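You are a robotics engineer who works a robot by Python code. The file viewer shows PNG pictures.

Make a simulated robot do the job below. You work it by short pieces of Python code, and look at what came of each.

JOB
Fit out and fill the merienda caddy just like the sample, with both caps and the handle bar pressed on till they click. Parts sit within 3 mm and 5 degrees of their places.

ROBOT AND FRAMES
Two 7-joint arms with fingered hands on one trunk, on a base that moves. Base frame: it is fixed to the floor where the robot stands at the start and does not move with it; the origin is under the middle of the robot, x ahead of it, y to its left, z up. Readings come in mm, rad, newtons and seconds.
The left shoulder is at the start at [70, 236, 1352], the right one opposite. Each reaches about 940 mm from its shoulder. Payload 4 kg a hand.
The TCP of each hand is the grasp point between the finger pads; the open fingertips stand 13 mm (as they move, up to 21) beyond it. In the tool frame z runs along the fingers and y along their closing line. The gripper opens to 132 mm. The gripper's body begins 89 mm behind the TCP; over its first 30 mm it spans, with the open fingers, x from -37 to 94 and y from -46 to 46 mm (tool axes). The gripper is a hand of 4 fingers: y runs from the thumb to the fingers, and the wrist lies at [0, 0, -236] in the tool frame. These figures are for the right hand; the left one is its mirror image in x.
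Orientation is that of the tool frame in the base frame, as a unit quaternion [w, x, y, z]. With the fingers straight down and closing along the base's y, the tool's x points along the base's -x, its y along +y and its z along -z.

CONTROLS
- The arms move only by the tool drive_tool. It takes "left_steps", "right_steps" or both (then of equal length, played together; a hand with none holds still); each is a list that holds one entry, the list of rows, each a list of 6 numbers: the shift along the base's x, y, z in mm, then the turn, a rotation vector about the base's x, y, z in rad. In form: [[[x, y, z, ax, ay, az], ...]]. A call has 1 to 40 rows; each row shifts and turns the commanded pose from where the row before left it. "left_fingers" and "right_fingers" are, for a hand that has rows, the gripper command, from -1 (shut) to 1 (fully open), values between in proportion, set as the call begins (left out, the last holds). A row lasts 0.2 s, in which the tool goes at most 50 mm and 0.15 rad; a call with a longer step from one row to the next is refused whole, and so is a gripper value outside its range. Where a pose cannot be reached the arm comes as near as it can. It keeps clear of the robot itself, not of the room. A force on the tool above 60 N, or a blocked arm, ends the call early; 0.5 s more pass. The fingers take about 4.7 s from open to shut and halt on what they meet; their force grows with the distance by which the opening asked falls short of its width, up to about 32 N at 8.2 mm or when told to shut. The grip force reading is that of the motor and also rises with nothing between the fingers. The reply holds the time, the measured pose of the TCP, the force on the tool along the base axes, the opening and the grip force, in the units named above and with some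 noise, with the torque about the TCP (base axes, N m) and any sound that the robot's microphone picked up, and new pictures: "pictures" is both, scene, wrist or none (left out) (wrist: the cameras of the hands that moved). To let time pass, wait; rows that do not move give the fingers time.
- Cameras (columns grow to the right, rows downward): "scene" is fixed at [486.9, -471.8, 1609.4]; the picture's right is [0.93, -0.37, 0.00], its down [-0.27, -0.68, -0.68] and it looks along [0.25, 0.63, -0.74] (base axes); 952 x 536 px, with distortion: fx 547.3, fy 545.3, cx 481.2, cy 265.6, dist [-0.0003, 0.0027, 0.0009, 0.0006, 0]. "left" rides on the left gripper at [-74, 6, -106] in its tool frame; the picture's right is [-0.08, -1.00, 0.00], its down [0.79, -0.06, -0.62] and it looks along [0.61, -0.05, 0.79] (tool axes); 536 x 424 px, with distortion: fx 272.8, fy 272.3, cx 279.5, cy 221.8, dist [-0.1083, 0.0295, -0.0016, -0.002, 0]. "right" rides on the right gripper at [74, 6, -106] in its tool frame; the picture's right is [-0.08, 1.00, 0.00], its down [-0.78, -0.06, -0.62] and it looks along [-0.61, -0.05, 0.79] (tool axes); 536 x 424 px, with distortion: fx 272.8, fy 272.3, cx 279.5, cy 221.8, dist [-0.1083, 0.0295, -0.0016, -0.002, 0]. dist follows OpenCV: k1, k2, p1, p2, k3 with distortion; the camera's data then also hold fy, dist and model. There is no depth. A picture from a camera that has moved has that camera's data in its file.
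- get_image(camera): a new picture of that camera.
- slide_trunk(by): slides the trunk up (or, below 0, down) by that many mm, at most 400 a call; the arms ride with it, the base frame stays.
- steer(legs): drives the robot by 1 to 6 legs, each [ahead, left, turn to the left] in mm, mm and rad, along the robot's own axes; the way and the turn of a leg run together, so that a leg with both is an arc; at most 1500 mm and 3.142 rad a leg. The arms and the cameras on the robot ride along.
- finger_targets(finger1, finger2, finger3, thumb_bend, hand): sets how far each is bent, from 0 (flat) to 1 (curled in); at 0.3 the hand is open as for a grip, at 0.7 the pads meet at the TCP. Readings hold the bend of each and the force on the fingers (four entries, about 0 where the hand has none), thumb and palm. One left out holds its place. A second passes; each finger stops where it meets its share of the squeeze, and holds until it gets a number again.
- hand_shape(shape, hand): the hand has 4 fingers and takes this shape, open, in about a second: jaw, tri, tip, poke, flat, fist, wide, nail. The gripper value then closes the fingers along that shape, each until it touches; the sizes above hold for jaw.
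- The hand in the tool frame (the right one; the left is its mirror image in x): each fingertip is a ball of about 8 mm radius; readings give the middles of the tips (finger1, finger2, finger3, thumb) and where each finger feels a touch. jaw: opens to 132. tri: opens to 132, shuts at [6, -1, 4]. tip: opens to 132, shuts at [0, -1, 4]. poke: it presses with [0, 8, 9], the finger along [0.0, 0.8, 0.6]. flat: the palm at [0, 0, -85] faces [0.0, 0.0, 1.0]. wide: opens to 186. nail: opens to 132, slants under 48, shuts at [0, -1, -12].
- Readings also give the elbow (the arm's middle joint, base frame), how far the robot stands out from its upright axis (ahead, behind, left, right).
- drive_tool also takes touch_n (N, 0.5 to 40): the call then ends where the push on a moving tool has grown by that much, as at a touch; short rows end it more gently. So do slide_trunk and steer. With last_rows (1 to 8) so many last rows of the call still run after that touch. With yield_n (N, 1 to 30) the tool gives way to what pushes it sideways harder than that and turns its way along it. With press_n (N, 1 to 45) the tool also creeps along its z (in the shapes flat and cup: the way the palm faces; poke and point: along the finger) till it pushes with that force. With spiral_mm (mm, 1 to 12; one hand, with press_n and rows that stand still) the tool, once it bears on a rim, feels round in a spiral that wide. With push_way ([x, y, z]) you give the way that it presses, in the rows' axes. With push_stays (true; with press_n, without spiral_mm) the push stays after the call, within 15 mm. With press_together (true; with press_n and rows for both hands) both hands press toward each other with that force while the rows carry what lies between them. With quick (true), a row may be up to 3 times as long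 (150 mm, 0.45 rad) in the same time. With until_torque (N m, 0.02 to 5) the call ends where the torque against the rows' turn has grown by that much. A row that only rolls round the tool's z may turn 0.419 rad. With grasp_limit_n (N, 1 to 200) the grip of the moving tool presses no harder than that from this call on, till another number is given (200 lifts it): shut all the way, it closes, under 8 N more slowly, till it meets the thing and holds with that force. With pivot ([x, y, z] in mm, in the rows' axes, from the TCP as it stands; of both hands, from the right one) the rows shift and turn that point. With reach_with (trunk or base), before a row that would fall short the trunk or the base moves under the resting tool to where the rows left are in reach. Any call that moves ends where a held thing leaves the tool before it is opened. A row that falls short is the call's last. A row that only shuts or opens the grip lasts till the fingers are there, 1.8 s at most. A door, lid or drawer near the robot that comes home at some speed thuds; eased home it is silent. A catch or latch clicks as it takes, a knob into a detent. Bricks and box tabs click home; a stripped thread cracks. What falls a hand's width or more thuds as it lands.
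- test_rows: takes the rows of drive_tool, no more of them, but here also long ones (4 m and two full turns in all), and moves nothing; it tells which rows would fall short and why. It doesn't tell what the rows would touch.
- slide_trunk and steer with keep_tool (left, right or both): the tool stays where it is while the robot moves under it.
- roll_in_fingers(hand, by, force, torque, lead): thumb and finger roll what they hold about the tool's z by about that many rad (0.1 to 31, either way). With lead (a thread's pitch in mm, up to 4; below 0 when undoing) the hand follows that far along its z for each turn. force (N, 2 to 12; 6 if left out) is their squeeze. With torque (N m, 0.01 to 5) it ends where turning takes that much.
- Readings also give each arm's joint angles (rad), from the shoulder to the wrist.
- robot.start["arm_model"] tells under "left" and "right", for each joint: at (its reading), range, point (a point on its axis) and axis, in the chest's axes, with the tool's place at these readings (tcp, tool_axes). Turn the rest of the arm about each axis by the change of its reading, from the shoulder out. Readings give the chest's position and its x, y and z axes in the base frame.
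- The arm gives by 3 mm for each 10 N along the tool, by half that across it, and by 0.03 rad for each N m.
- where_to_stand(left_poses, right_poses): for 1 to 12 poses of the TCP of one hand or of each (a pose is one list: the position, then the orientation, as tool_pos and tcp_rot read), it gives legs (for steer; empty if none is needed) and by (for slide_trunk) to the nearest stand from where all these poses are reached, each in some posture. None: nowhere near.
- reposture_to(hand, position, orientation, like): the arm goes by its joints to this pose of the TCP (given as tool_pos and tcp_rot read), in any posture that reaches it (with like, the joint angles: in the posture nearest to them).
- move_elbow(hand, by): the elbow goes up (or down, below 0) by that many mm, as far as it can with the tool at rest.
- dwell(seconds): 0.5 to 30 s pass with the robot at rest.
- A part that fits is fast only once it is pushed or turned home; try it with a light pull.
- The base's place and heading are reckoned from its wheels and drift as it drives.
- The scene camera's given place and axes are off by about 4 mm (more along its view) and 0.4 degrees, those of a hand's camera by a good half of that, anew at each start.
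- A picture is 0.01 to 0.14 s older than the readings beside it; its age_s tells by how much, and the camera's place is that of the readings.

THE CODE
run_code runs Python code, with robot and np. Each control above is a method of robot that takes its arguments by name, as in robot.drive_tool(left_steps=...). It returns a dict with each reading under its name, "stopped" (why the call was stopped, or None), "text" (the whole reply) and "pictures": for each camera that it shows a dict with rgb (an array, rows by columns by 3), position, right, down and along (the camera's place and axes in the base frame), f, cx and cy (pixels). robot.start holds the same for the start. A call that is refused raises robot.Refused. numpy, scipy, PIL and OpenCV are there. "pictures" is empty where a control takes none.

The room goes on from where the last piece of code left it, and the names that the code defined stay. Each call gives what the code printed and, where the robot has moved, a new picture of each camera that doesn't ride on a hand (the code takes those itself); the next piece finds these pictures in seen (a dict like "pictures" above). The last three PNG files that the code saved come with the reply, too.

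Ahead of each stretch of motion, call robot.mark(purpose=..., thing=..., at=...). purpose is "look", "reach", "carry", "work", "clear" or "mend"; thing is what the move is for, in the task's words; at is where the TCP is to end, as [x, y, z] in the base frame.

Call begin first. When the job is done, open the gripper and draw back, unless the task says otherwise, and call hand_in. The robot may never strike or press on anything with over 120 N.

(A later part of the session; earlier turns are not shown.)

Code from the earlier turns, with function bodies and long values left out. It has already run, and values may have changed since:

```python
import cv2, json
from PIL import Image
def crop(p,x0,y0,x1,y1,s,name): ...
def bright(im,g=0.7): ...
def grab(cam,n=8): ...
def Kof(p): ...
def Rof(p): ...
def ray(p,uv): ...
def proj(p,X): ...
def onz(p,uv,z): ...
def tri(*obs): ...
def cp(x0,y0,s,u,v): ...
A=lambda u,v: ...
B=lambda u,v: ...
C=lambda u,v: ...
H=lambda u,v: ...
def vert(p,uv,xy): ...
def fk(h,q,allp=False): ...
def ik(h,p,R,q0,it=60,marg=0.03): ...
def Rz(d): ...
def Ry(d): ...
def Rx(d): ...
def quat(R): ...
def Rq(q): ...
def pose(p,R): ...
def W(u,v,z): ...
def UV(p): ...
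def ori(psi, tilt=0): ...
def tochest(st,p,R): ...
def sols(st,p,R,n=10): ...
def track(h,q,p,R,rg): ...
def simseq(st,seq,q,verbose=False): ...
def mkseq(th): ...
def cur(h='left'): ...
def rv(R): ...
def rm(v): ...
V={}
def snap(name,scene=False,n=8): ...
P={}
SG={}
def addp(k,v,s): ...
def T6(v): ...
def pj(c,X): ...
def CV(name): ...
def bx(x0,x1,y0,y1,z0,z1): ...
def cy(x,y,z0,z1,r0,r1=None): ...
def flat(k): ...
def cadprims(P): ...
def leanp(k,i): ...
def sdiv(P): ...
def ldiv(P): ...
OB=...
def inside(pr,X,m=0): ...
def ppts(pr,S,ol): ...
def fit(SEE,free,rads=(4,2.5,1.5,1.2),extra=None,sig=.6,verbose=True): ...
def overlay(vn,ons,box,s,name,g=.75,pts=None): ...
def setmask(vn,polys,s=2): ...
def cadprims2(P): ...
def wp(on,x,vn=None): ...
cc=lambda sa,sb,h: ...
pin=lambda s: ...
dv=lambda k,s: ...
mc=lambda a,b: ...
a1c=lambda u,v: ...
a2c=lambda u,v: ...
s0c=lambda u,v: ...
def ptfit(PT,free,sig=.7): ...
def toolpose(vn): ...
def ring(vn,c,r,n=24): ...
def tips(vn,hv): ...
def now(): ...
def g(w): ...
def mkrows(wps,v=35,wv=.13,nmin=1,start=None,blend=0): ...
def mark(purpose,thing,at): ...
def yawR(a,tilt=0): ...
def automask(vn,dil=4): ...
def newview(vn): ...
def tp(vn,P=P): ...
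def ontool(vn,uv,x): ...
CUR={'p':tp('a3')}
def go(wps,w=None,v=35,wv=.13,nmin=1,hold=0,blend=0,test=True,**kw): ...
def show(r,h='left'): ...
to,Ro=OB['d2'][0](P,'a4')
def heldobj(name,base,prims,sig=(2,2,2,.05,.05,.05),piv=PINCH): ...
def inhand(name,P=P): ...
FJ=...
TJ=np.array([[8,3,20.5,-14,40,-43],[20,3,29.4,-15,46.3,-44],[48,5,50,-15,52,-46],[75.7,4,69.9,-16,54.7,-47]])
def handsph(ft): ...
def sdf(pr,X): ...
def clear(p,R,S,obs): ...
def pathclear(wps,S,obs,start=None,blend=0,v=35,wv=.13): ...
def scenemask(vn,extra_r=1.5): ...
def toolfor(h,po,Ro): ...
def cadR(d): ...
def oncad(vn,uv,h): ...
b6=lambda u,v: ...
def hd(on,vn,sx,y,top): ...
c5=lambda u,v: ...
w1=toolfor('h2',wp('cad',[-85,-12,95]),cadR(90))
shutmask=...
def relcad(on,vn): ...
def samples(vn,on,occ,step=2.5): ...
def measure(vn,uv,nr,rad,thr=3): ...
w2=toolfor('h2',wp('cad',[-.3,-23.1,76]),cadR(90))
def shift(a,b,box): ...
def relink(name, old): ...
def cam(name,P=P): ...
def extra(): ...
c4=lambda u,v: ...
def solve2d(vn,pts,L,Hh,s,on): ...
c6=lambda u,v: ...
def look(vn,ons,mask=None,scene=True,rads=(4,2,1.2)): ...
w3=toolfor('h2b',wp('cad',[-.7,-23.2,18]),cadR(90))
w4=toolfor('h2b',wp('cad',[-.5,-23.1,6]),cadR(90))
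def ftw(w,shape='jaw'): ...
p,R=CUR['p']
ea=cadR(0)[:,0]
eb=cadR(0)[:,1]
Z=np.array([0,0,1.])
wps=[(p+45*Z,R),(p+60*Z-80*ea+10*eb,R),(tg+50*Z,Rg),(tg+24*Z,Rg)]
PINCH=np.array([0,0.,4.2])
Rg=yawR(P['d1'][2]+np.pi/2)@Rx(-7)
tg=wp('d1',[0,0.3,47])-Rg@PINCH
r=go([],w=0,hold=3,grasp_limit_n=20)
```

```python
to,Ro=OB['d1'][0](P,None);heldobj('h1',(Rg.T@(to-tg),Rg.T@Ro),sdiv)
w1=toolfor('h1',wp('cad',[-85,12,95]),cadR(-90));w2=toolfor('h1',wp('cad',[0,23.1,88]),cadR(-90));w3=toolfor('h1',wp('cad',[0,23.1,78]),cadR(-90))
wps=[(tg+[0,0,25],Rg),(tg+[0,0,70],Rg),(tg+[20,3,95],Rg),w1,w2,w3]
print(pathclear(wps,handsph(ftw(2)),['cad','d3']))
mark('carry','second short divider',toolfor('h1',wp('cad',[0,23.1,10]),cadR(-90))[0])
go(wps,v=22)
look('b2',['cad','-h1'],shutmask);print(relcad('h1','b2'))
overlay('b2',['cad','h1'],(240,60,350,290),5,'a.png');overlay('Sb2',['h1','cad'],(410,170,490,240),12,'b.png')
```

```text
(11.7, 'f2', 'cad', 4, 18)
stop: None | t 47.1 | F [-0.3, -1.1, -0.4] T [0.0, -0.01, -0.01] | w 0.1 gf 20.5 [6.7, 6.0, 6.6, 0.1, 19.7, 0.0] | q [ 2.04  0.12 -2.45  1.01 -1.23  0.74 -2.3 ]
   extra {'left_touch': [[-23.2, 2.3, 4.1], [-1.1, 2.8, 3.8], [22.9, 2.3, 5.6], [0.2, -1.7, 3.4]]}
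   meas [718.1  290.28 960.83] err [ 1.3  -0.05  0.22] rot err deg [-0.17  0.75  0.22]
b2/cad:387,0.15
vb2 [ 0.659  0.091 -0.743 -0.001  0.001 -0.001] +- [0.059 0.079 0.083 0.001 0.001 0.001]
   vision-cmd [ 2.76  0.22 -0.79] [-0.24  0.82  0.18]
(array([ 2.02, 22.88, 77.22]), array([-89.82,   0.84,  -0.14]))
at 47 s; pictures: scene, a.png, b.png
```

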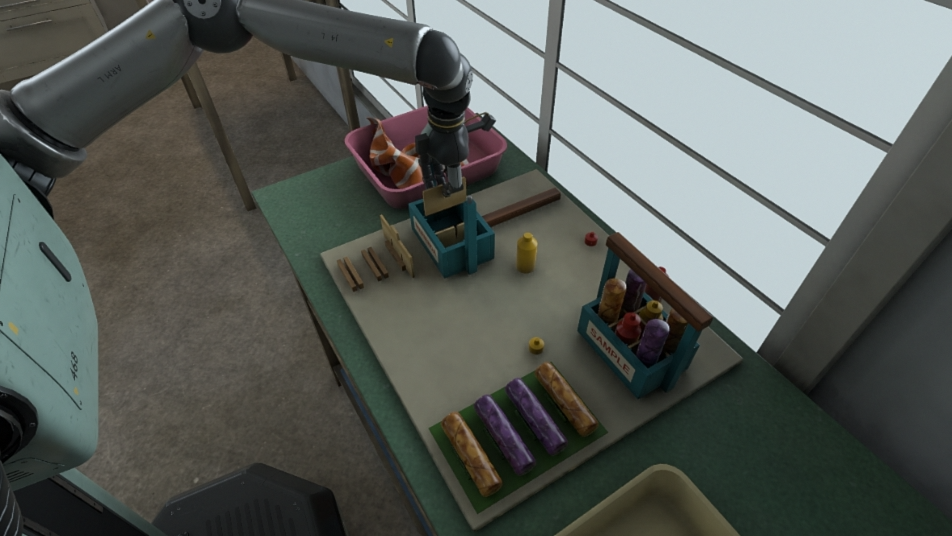

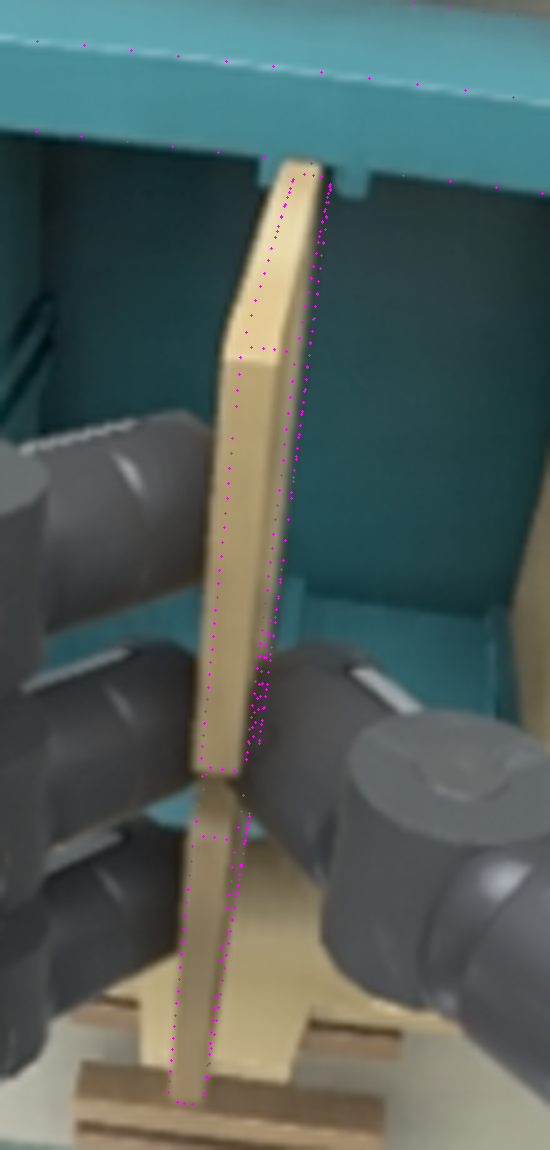

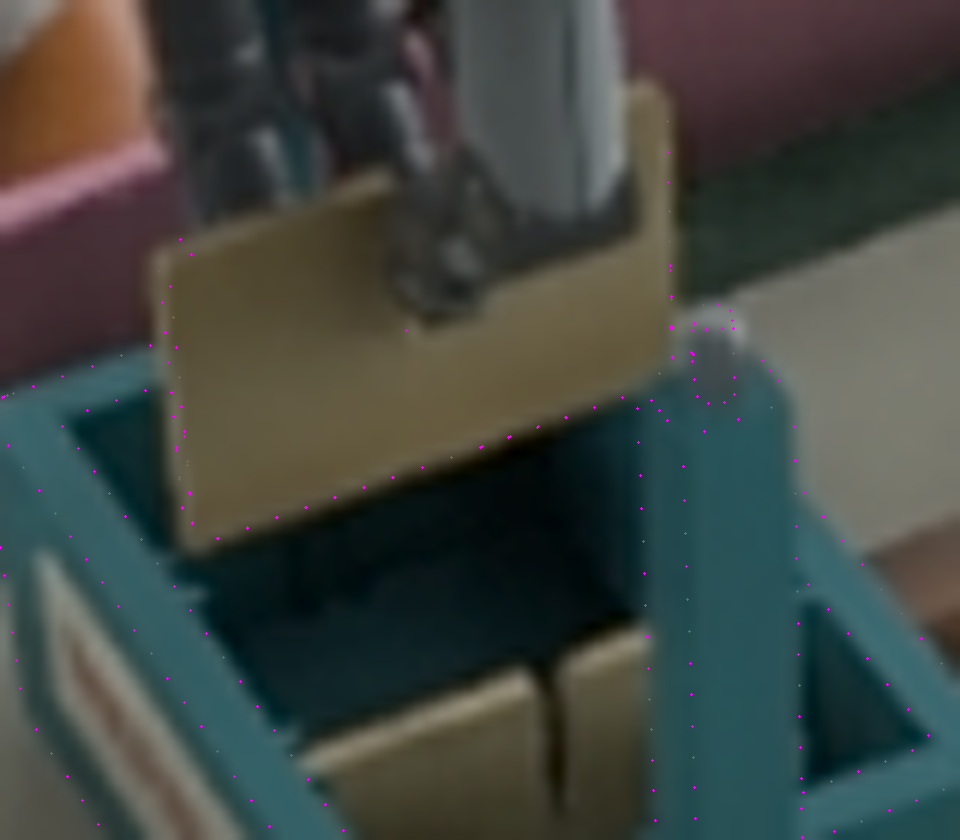

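```python
pb=[('n',0,c6(302,161)),('n',1,c6(251,361)),('s',1,c6(216,774)),('f',1,c6(185,1100))]
for L in (42.5,43):print(solve2d('b2',pb,L,58,4,'h1')[:2])
P['h1']=solve2d('b2',pb,42.5,58,4,'h1')[2]
mp=[('b2',hd('h1','b2',0,y,top),uv) for y,top,uv in pb]
def mpx(mp,s=.25): return lambda:np.concatenate([(pj(cam(vn),f())[0]-uv)/s for vn,f,uv in mp])
SG['dd'][1]=.5
fit({'b2':['cad','h1'],'Sb2':['h1','-cad']},['vb2','h1','dd'],rads=(1.5,1.2),extra=mpx(mp,.15));print(relcad('h1','b2'))
overlay('b2',['cad','h1'],(240,60,350,290),5,'a.png');overlay('Sb2',['h1','cad'],(410,170,490,240),12,'b.png')
```

```text
((array([ 3.79, 23.6 , 77.95]), array([-89.08,  -1.12,   0.09])), np.float64(0.33))
((array([ 3.08, 23.63, 76.93]), array([-89.09,  -1.23,   0.07])), np.float64(0.42))
b2/cad:384,0.14 b2/h1:264,0.22 Sb2/h1:74,0.28
vb2 [ 0.651  0.081 -0.763 -0.001  0.001 -0.001] +- [0.059 0.079 0.081 0.001 0.001 0.001]
h1 [ 0.937  0.544  0.763 -0.002 -0.034 -0.018] +- [0.179 0.03  0.238 0.001 0.001 0.001]
dd [ 1.997 43.184 58.008  4.074 65.6   58.    14.    73.5  ] +- [0.016 0.12  0.05  0.046 0.3   0.1   0.3   0.5  ]
(array([ 2.75, 23.63, 76.52]), array([-89.03,  -1.24,   0.02]))
at 47 s; pictures: a.png, b.png
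```

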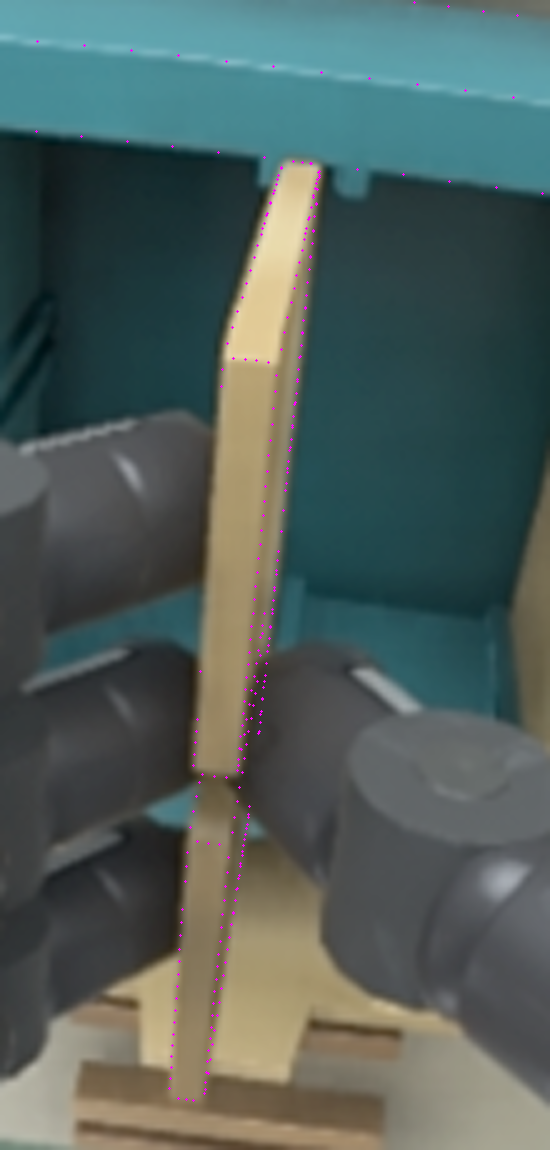

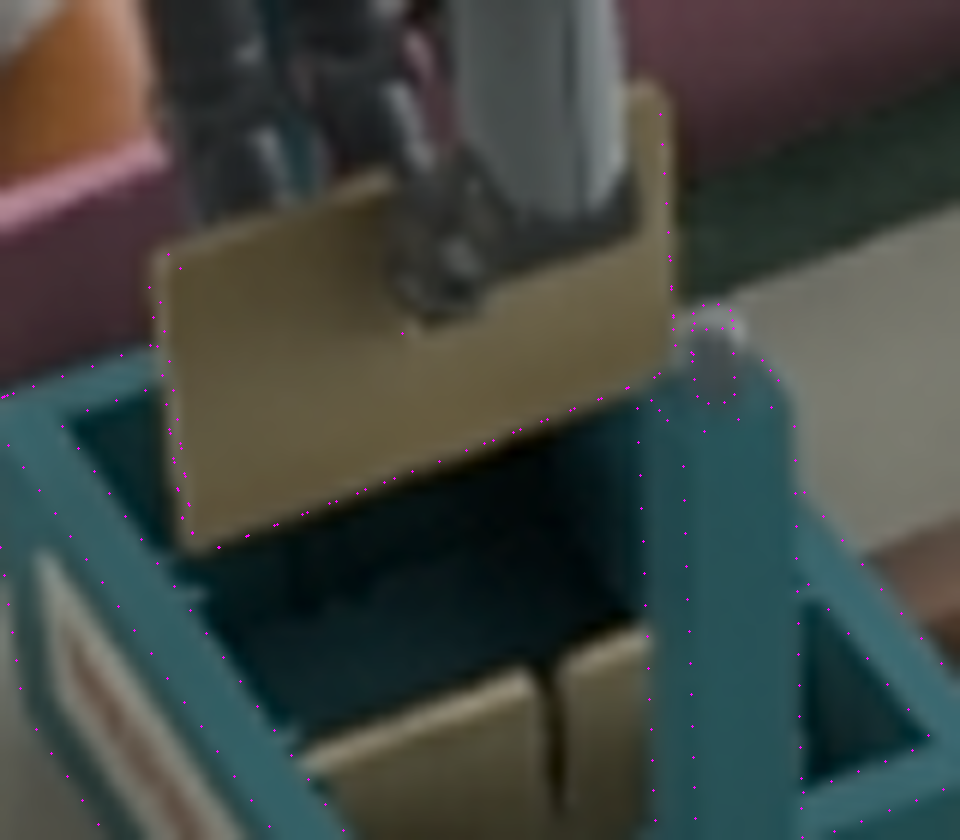

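```python
CUR['p']=tp('b2')
go([toolfor('h1',wp('cad',[0,23.1,72]),cadR(-90))],nmin=3)
look('b3',['cad','-h1'],shutmask);print(relcad('h1','b3'))
overlay('b3',['cad','h1'],(240,60,350,290),5,'a.png')
```

```text
stop: None | t 48.0 | F [-0.2, -0.4, 0.0] T [0.02, 0.02, -0.01] | w 0.1 gf 19.9 [6.7, 6.0, 6.4, 0.0, 19.6, 0.0] | q [ 2.03  0.11 -2.46  1.   -1.23  0.76 -2.33]
   extra {'left_touch': [[-22.8, 1.8, 3.6], [-0.9, 2.2, 4.3], [22.8, 1.4, 4.1], [0.5, -2.0, 4.2]]}
   meas [716.18 291.34 956.54] err [-1.8   1.52  1.28] rot err deg [ 0.12 -0.46 -0.39]
b3/cad:386,0.14
vb3 [ 1.195 -0.589  0.036 -0.002  0.001  0.   ] +- [0.059 0.079 0.081 0.001 0.001 0.001]
   vision-cmd [0.17 0.36 0.65] [ 0.01 -0.43 -0.38]
(array([ 0.61, 23.42, 72.64]), array([-90.38,  -0.43,  -0.04]))
at 48 s; pictures: scene, a.png
```

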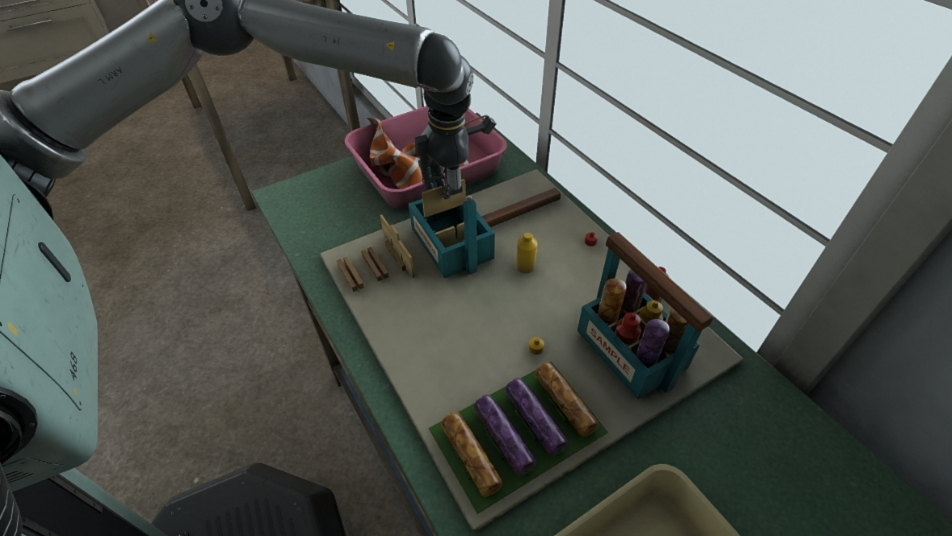

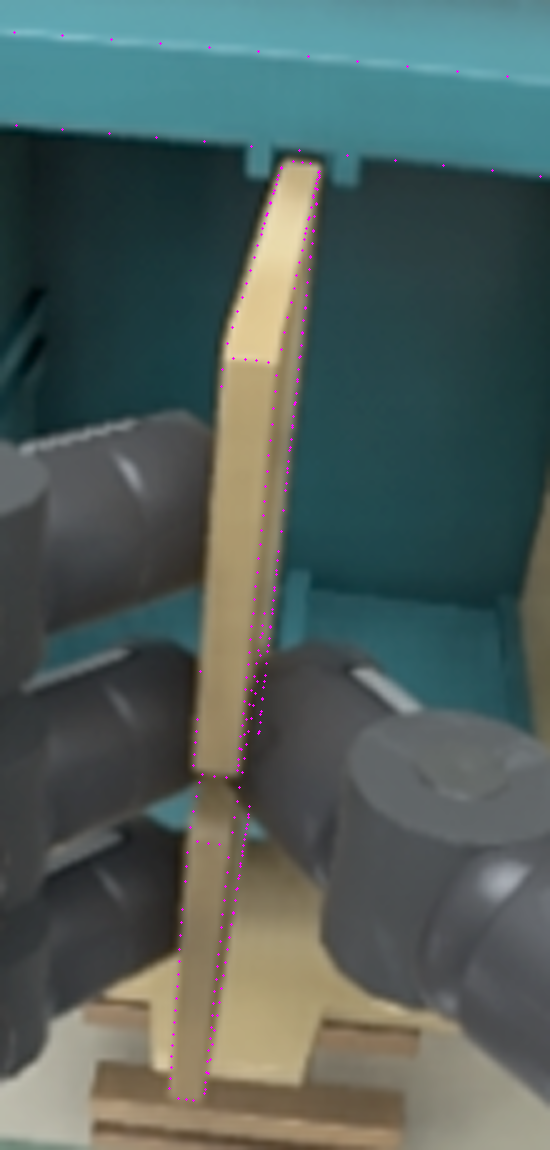

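```python
R=CUR['p'][1];a,Ra=inhand('h1')
w2=(wp('cad',[0.1,23.2,70.5])-R@a,R);w3=toolfor('h1',wp('cad',[-.3,23.1,18]),cadR(-90));w4=toolfor('h1',wp('cad',[-.5,23.1,6]),cadR(-90))
r=go([w2,w3],v=4.5,touch_n=3)
if not r['stopped']: r=go([w4],v=2,touch_n=2.5)
look('b4',['cad','-h1'],shutmask);print(relcad('h1','b4'))
overlay('b4',['cad','h1'],(0,0,536,424),2,'a.png')
```

```text
stop: stopped in row 3 (left hand): the force on the tool changed by as much as was asked; the commanded pose now lies on the row's line, as far along as the tool got | t 49.2 | F [0.6, 0.1, -0.6] T [0.02, 0.02, 0.02] | w 0.1 gf 19.9 [6.4, 6.7, 6.4, 0.0, 20.2, 0.0] | q [ 2.02  0.11 -2.46  1.01 -1.22  0.75 -2.32]
   extra {'left_touch': [[-23.5, 2.7, 5.2], [-1.6, 1.7, 4.5], [22.2, 1.5, 5.2], [0.9, -2.0, 3.8]], 'stopped in row 3 (left hand)': "the force on the tool changed by as much as was asked; the commanded pose now lies on the row's line, as far along as the tool got"}
   meas [716.1  289.61 952.13] err [-1.57 -0.17 50.87] rot err deg [ 0.08 -0.54 -0.26]
b4/cad:457,0.21
vb4 [ 0.644 -0.48  -0.561 -0.002  0.002 -0.001] +- [0.052 0.059 0.059 0.001 0.001 0.001]
   vision-cmd [ 1.35 -0.76 -0.83] [-0.13  0.13 -0.07]
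(array([-0.25, 22.11, 68.03]), array([-90.33,  -0.41,  -0.1 ]))
at 49 s; pictures: scene, a.png
```

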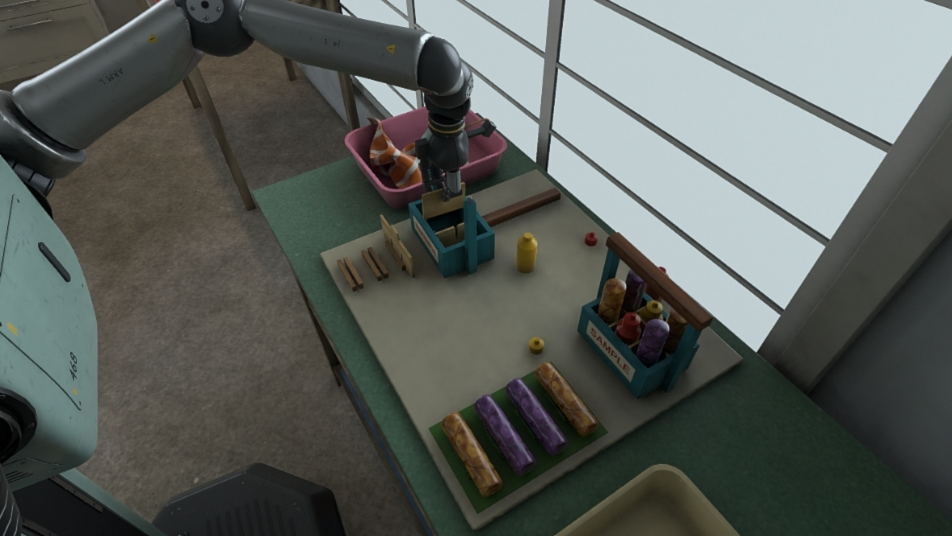

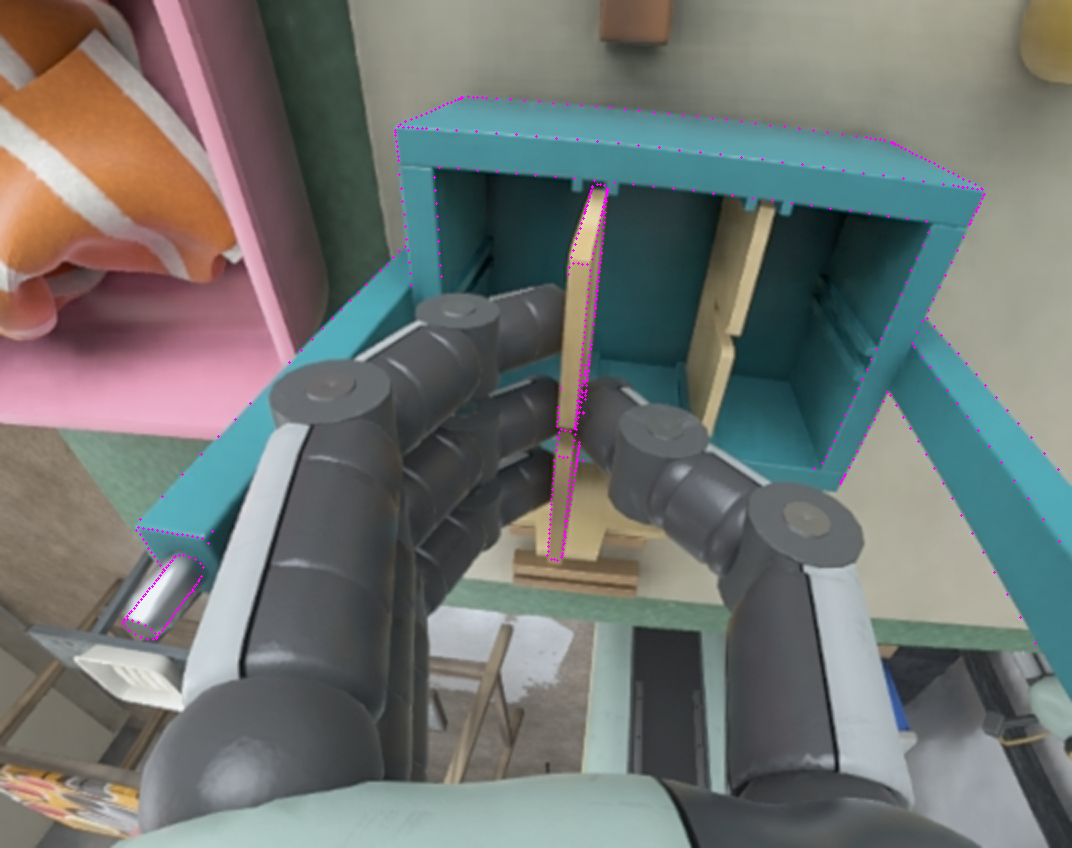

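```python
relink('h1b','h1')
fit({'b4':['cad','h1b'],'Sb4':['h1b','-cad']},['vb4','h1b'],rads=(2,1.5,1.2));print(relcad('h1b','b4'))
overlay('b4',['cad','h1b'],(240,60,350,290),5,'a.png');overlay('b4',[],(275,75,325,110),16,'b.png');overlay('Sb4',['h1b','cad'],(410,170,490,240),12,'c.png')
```

```text
b4/cad:457,0.19 b4/h1b:255,0.18 Sb4/h1b:69,0.31
vb4 [ 0.633 -0.526 -0.61  -0.002  0.002 -0.001] +- [0.051 0.06  0.059 0.001 0.001 0.001]
h1b [ 0.118  0.01   0.164  0.     0.036 -0.002] +- [0.133 0.035 0.265 0.001 0.003 0.001]
(array([-2.07, 22.12, 67.88]), array([-89.98,   1.62,  -0.07]))
at 49 s; pictures: a.png, b.png, c.png
```

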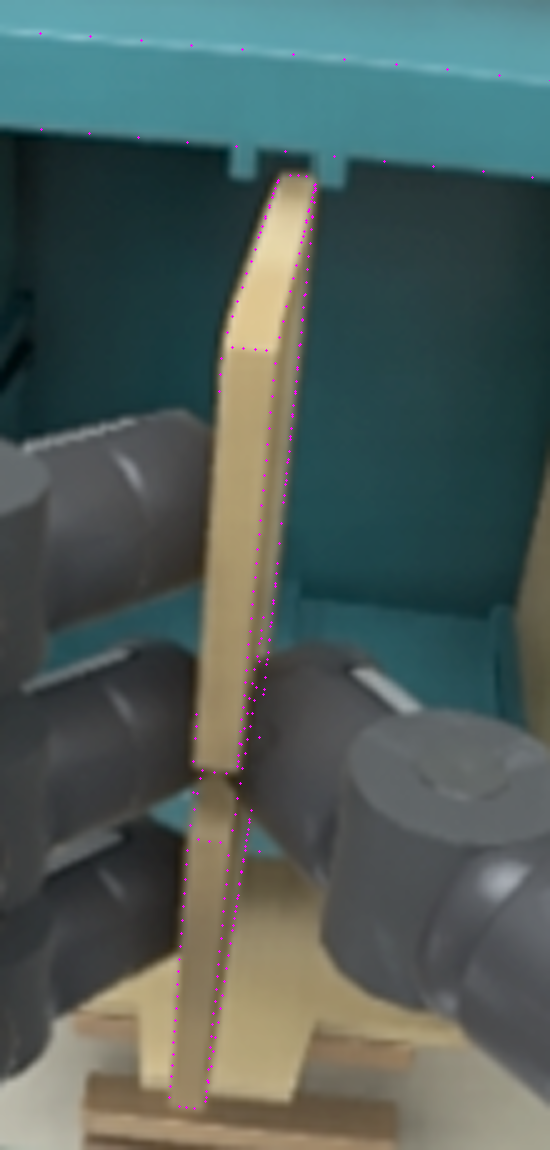

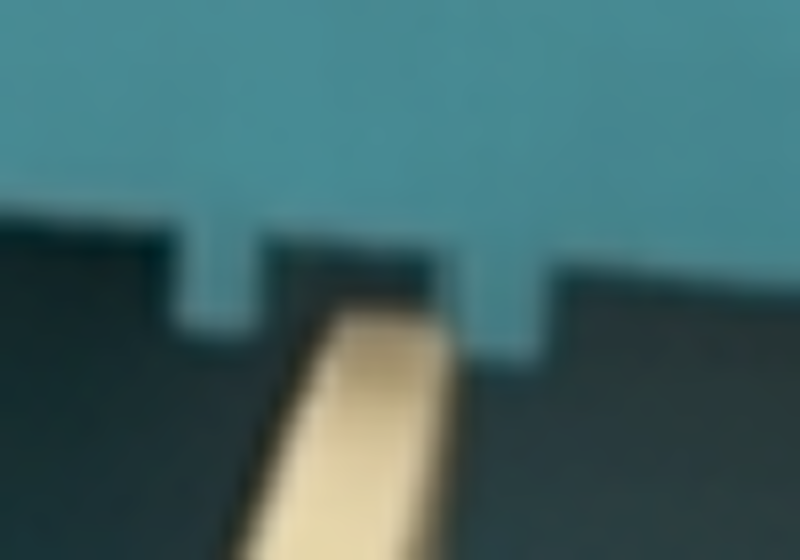

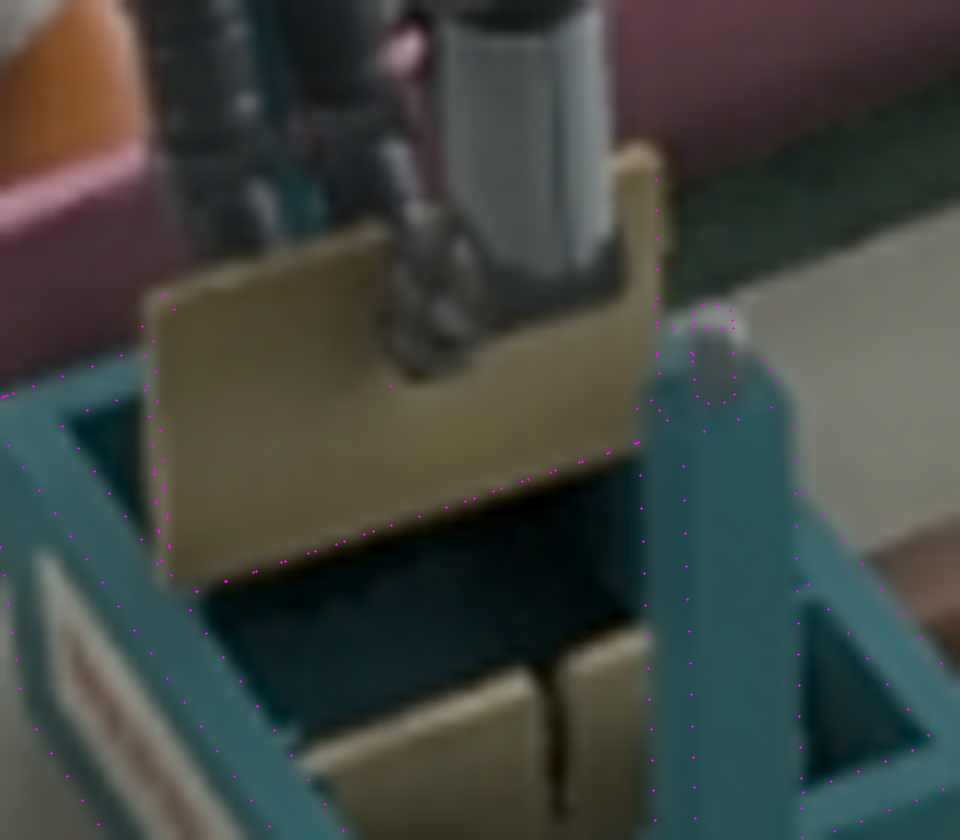

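```python
p,R=tp('b4');CUR['p']=(p,R)
go([(p+2.5*ea+.8*eb+.7*Z,R)],nmin=2)
look('b5',['cad','-h1b'],shutmask);print(relcad('h1b','b5'))
overlay('b5',['cad','h1b'],(240,60,350,290),5,'a.png');overlay('Sb5',['h1b','cad'],(410,170,490,240),12,'c.png')
```

```text
stop: None | t 50.6 | F [-0.2, -0.6, -0.1] T [0.0, -0.01, 0.04] | w 0.1 gf 20.2 [6.4, 7.0, 6.3, 0.0, 20.1, 0.0] | q [ 2.02  0.1  -2.47  0.99 -1.22  0.77 -2.33]
   extra {'left_touch': [[-23.0, 2.3, 5.2], [-1.4, 1.4, 3.5], [22.3, 2.4, 5.3], [0.4, -1.6, 4.1]]}
   meas [718.39 290.29 952.93] err [-1.45  0.41  0.98] rot err deg [0.12 0.17 0.03]
b5/cad:441,0.23
vb5 [-0.095  0.19  -0.663 -0.002  0.001  0.004] +- [0.055 0.064 0.055 0.001 0.001 0.001]
   vision-cmd [-0.96 -0.11  0.35] [0.03 0.25 0.27]
(array([-0.76, 22.96, 68.94]), array([-89.71,   1.86,  -0.02]))
at 51 s; pictures: scene, a.png, c.png
```

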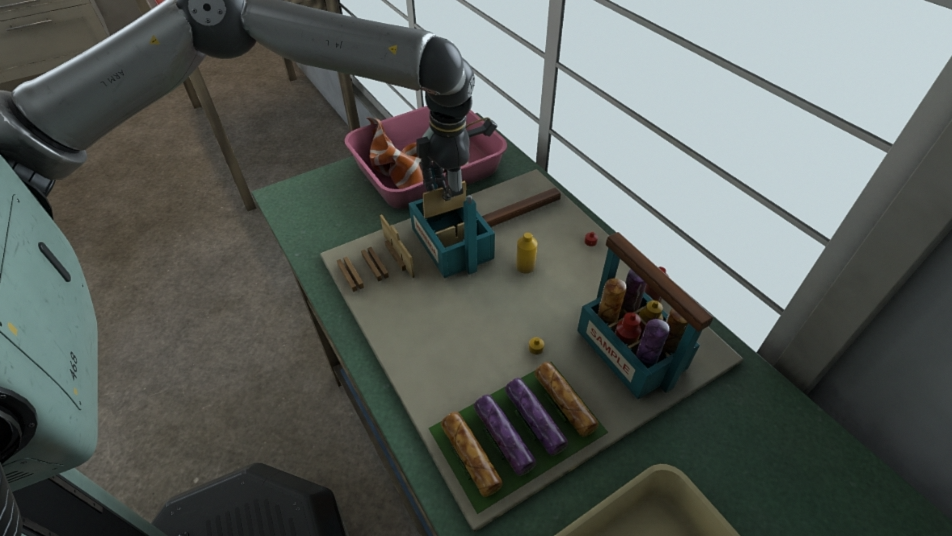

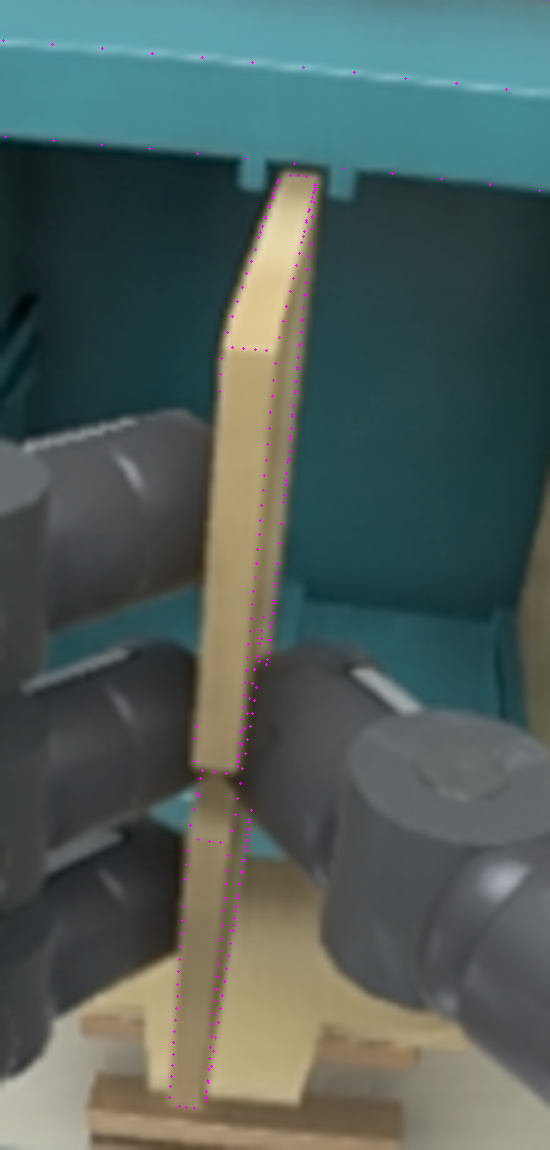

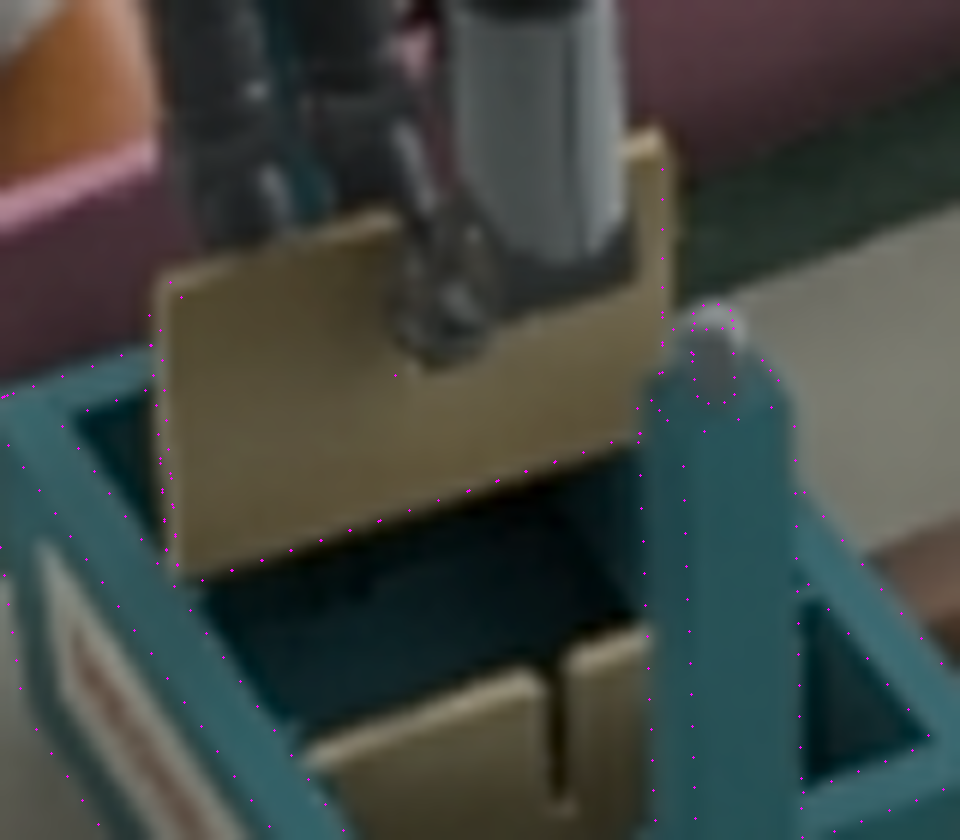

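```python
p,R=CUR['p']
w2=toolfor('h1b',wp('cad',[0,23.1,50]),cadR(-90));w3=toolfor('h1b',wp('cad',[0,23.1,18]),cadR(-90));w4=toolfor('h1b',wp('cad',[-.2,23.1,6]),cadR(-90))
r=go([(p+.9*ea-1.5*Z,R),(p+.9*ea-6*Z,R),w2,w3],v=3.5,touch_n=3)
if not r['stopped']: r=go([w4],v=2,touch_n=2.5)
look('b6',['cad','-h1b'],shutmask);print(relcad('h1b','b6'))
overlay('b6',['cad','h1b'],(0,0,536,424),2,'a.png')
```

```text
stop: stopped in row 3 (left hand): the force on the tool changed by as much as was asked; the commanded pose now lies on the row's line, as far along as the tool got | t 51.7 | F [0.9, 0.7, 2.2] T [0.0, 0.04, 0.0] | w 0.1 gf 20.2 [6.5, 6.5, 6.6, 0.0, 20.0, 0.1] | q [ 2.01  0.1  -2.48  0.98 -1.22  0.77 -2.33]
   extra {'left_touch': [[-22.5, 1.7, 5.0], [-0.5, 1.7, 3.5], [22.6, 1.6, 4.3], [0.4, -2.1, 3.6]], 'stopped in row 3 (left hand)': "the force on the tool changed by as much as was asked; the commanded pose now lies on the row's line, as far along as the tool got"}
   meas [719.35 290.13 950.22] err [ 1.42  0.34 48.79] rot err deg [-0.15  1.76  0.04]
b6/cad:445,0.21
vb6 [-0.161 -0.949  0.727 -0.002  0.003  0.005] +- [0.055 0.061 0.058 0.001 0.001 0.001]
   vision-cmd [ 0.09 -0.92 -0.05] [-0.09  0.15  0.28]
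(array([-0.32, 22.32, 66.82]), array([-89.68,   1.93,  -0.03]))
at 52 s; pictures: scene, a.png
```

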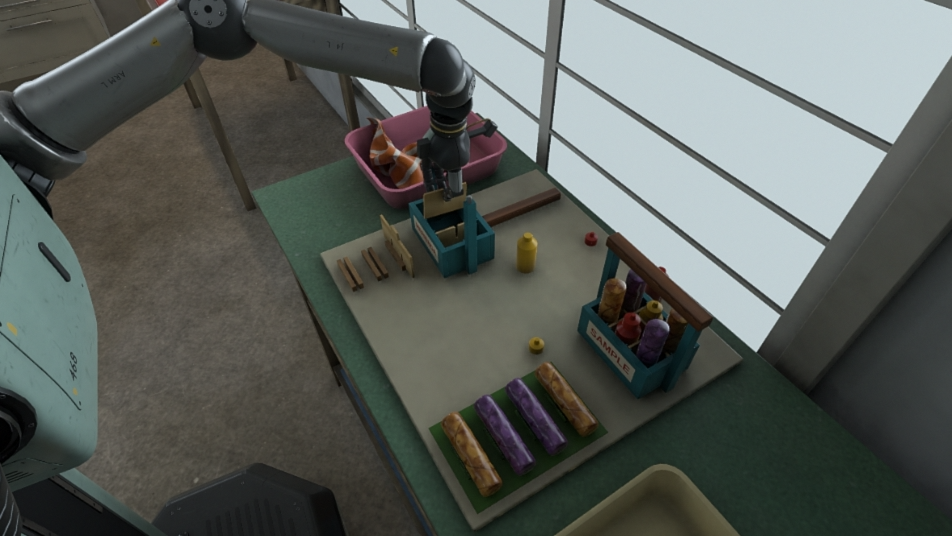

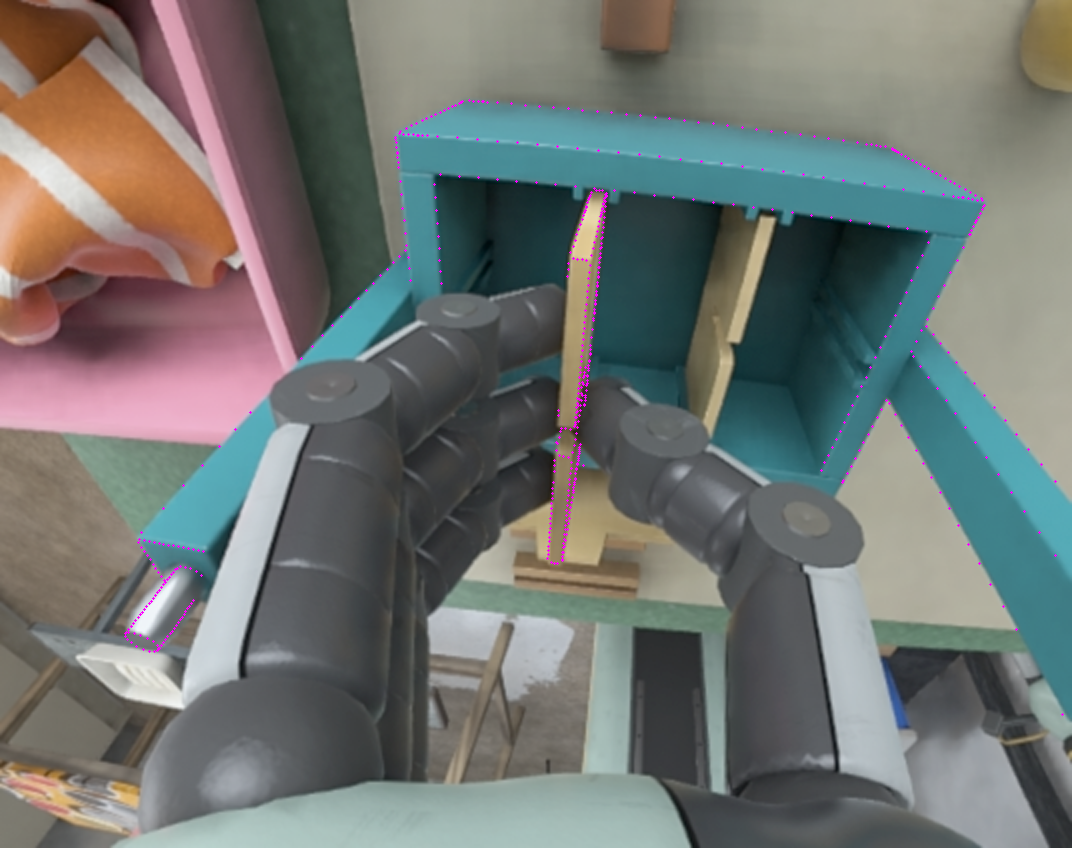

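```python
for v in ['Sb2','Sb4','Sb5','Sb6']:print(v,shift('S0',v,(500,170,740,400)),shift('S0',v,(440,252,500,285)),shift('Sb4',v,(405,205,425,240)))
relink('h1c','h1b')
fit({'b6':['cad','h1c'],'Sb6':['h1c','-cad']},['vb6','h1c'],rads=(2,1.5,1.2));print(relcad('h1c','b6'))
overlay('b6',['cad','h1c'],(240,60,350,290),5,'a.png')
Image.fromarray(np.hstack([cv2.resize(bright(V[v]['rgb'])[80:110,280:320],None,fx=10,fy=10,interpolation=cv2.INTER_CUBIC) for v in ['b4','b5','b6']])).save('b.png')
Image.fromarray(np.hstack([cv2.resize(bright(V[v]['rgb'],.6)[190:240,412:442],None,fx=12,fy=12,interpolation=cv2.INTER_CUBIC) for v in ['S0','Sb4','Sb5','Sb6']])).save('c.png')
```

```text
Sb2 [-0.05 -0.02] [ 0.07 -0.27] [ 0.02 -0.13]
Sb4 [-0.05 -0.02] [ 0.06 -0.26] [0. 0.]
Sb5 [-0.06 -0.02] [-0.01 -0.49] [ 0.4  -0.25]
Sb6 [-0.05 -0.02] [-0.03 -0.46] [ 0.37 -0.21]
b6/cad:448,0.22 b6/h1c:252,0.17 Sb6/h1c:68,0.27
vb6 [-0.152 -0.97   0.771 -0.001  0.003  0.005] +- [0.054 0.06  0.057 0.001 0.001 0.001]
h1c [-0.483 -0.058 -0.327 -0.007  0.025  0.001] +- [0.17  0.033 0.223 0.001 0.004 0.001]
(array([-0.99, 22.55, 67.26]), array([-89.62,   3.34,   0.4 ]))
at 52 s; pictures: a.png, b.png, c.png
```

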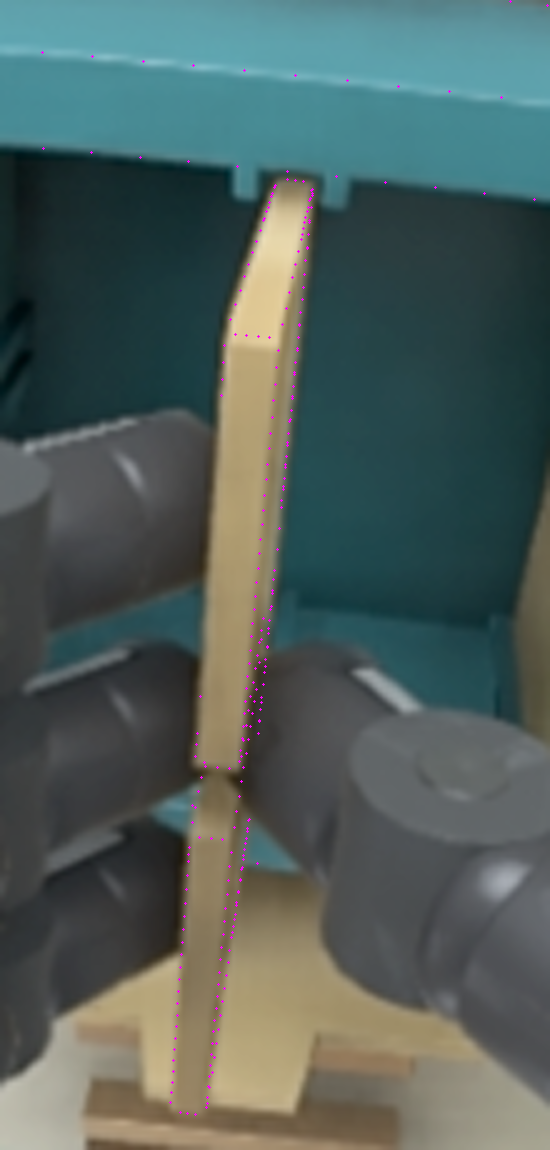

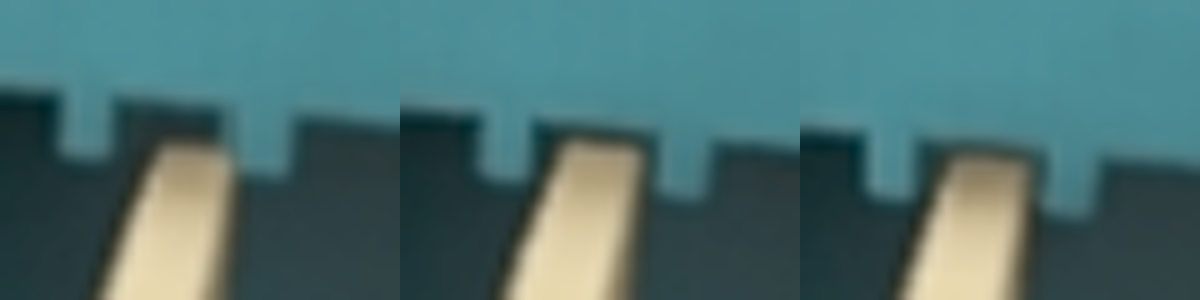

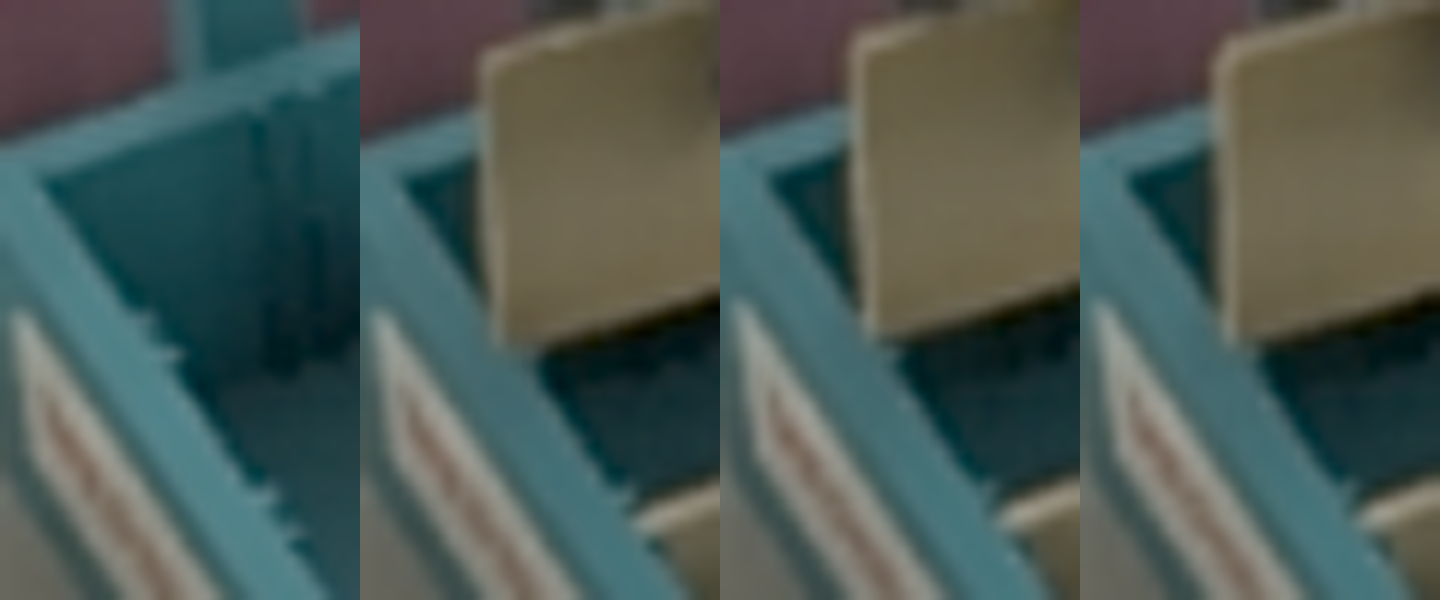

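```python
P['cad_old']=P['cad'].copy();OB['cad0']=(flat('cad_old'),cadprims2)
fit({'Sb6':['cad','-h1c'],'b6':['cad','-h1c'],'b5':['cad','-h1b']},['cad','vb6','vb5'],rads=(1.5,1.2));print(P['cad']-P['cad_old'],relcad('h1c','b6'))
CUR['p']=tp('b6');ea=cadR(0)[:,0];eb=cadR(0)[:,1]
mark('mend','second short divider',toolfor('h1c',wp('cad',[0,23.1,10]),cadR(-90))[0])
p,R=CUR['p']
go([(p+2.5*Z+.3*eb,R),toolfor('h1c',wp('cad',[0,23.2,76]),cadR(-90)),toolfor('h1c',wp('cad',[0,23.2,71.8]),cadR(-90))],v=3,wv=.03)
look('b7',['cad','-h1c'],shutmask);print(relcad('h1c','b7'))
relink('h1d','h1c')
fit({'b7':['cad','h1d'],'Sb7':['h1d','-cad']},['vb7','h1d'],rads=(2,1.5,1.2));print(relcad('h1d','b7'))
overlay('b7',['cad','h1d'],(240,60,350,290),5,'a.png');overlay('Sb7',['h1d','cad'],(410,170,490,240),12,'c.png')
```

```text
Sb6/cad:368,0.13 b6/cad:448,0.20 b5/cad:441,0.21
cad [719.599 268.484   0.109] +- [0.104 0.164 0.001]
vb6 [ 0.444 -0.302  0.732 -0.002  0.002  0.   ] +- [0.123 0.174 0.057 0.001 0.001 0.001]
vb5 [ 0.535  0.855 -0.662 -0.002  0.001 -0.   ] +- [0.124 0.175 0.054 0.001 0.001 0.001]
[ 0.54  0.63 -0.  ] (array([-1.02, 22.56, 67.21]), array([-89.58,   3.32,   0.36]))
stop: None | t 52.9 | F [1.0, -0.5, -0.1] T [-0.03, -0.06, 0.02] | w 0.1 gf 19.6 [6.5, 6.5, 6.3, 0.1, 19.7, 0.0] | q [ 2.05  0.18 -2.4   1.11 -1.19  0.65 -2.26]
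   extra {'left_touch': [[-23.6, 2.0, 5.3], [-0.8, 2.8, 4.7], [23.2, 1.3, 5.8], [0.1, -2.5, 3.4]]}
   meas [715.59 290.6  955.76] err [-2.38  0.01  0.87] rot err deg [-0.22 -0.2   0.28]
b7/cad:383,0.18
vb7 [ 1.766  0.087 -0.478  0.     0.001  0.002] +- [0.056 0.079 0.078 0.001 0.001 0.001]
   vision-cmd [-0.53 -0.1  -0.35] [-0.22 -0.12  0.37]
(array([-0.46, 22.94, 71.45]), array([-89.63,  -0.1 ,  -0.23]))
b7/cad:383,0.18 b7/h1d:258,0.15 Sb7/h1d:71,0.28
vb7 [ 1.758  0.075 -0.495  0.     0.001  0.002] +- [0.055 0.079 0.078 0.001 0.001 0.001]
h1d [-0.02  -0.042  0.066  0.008 -0.016  0.004] +- [0.172 0.034 0.264 0.001 0.004 0.001]
(array([ 0.3 , 22.53, 71.35]), array([-89.98,  -1.  ,  -0.68]))
at 53 s; pictures: scene, a.png, c.png
```

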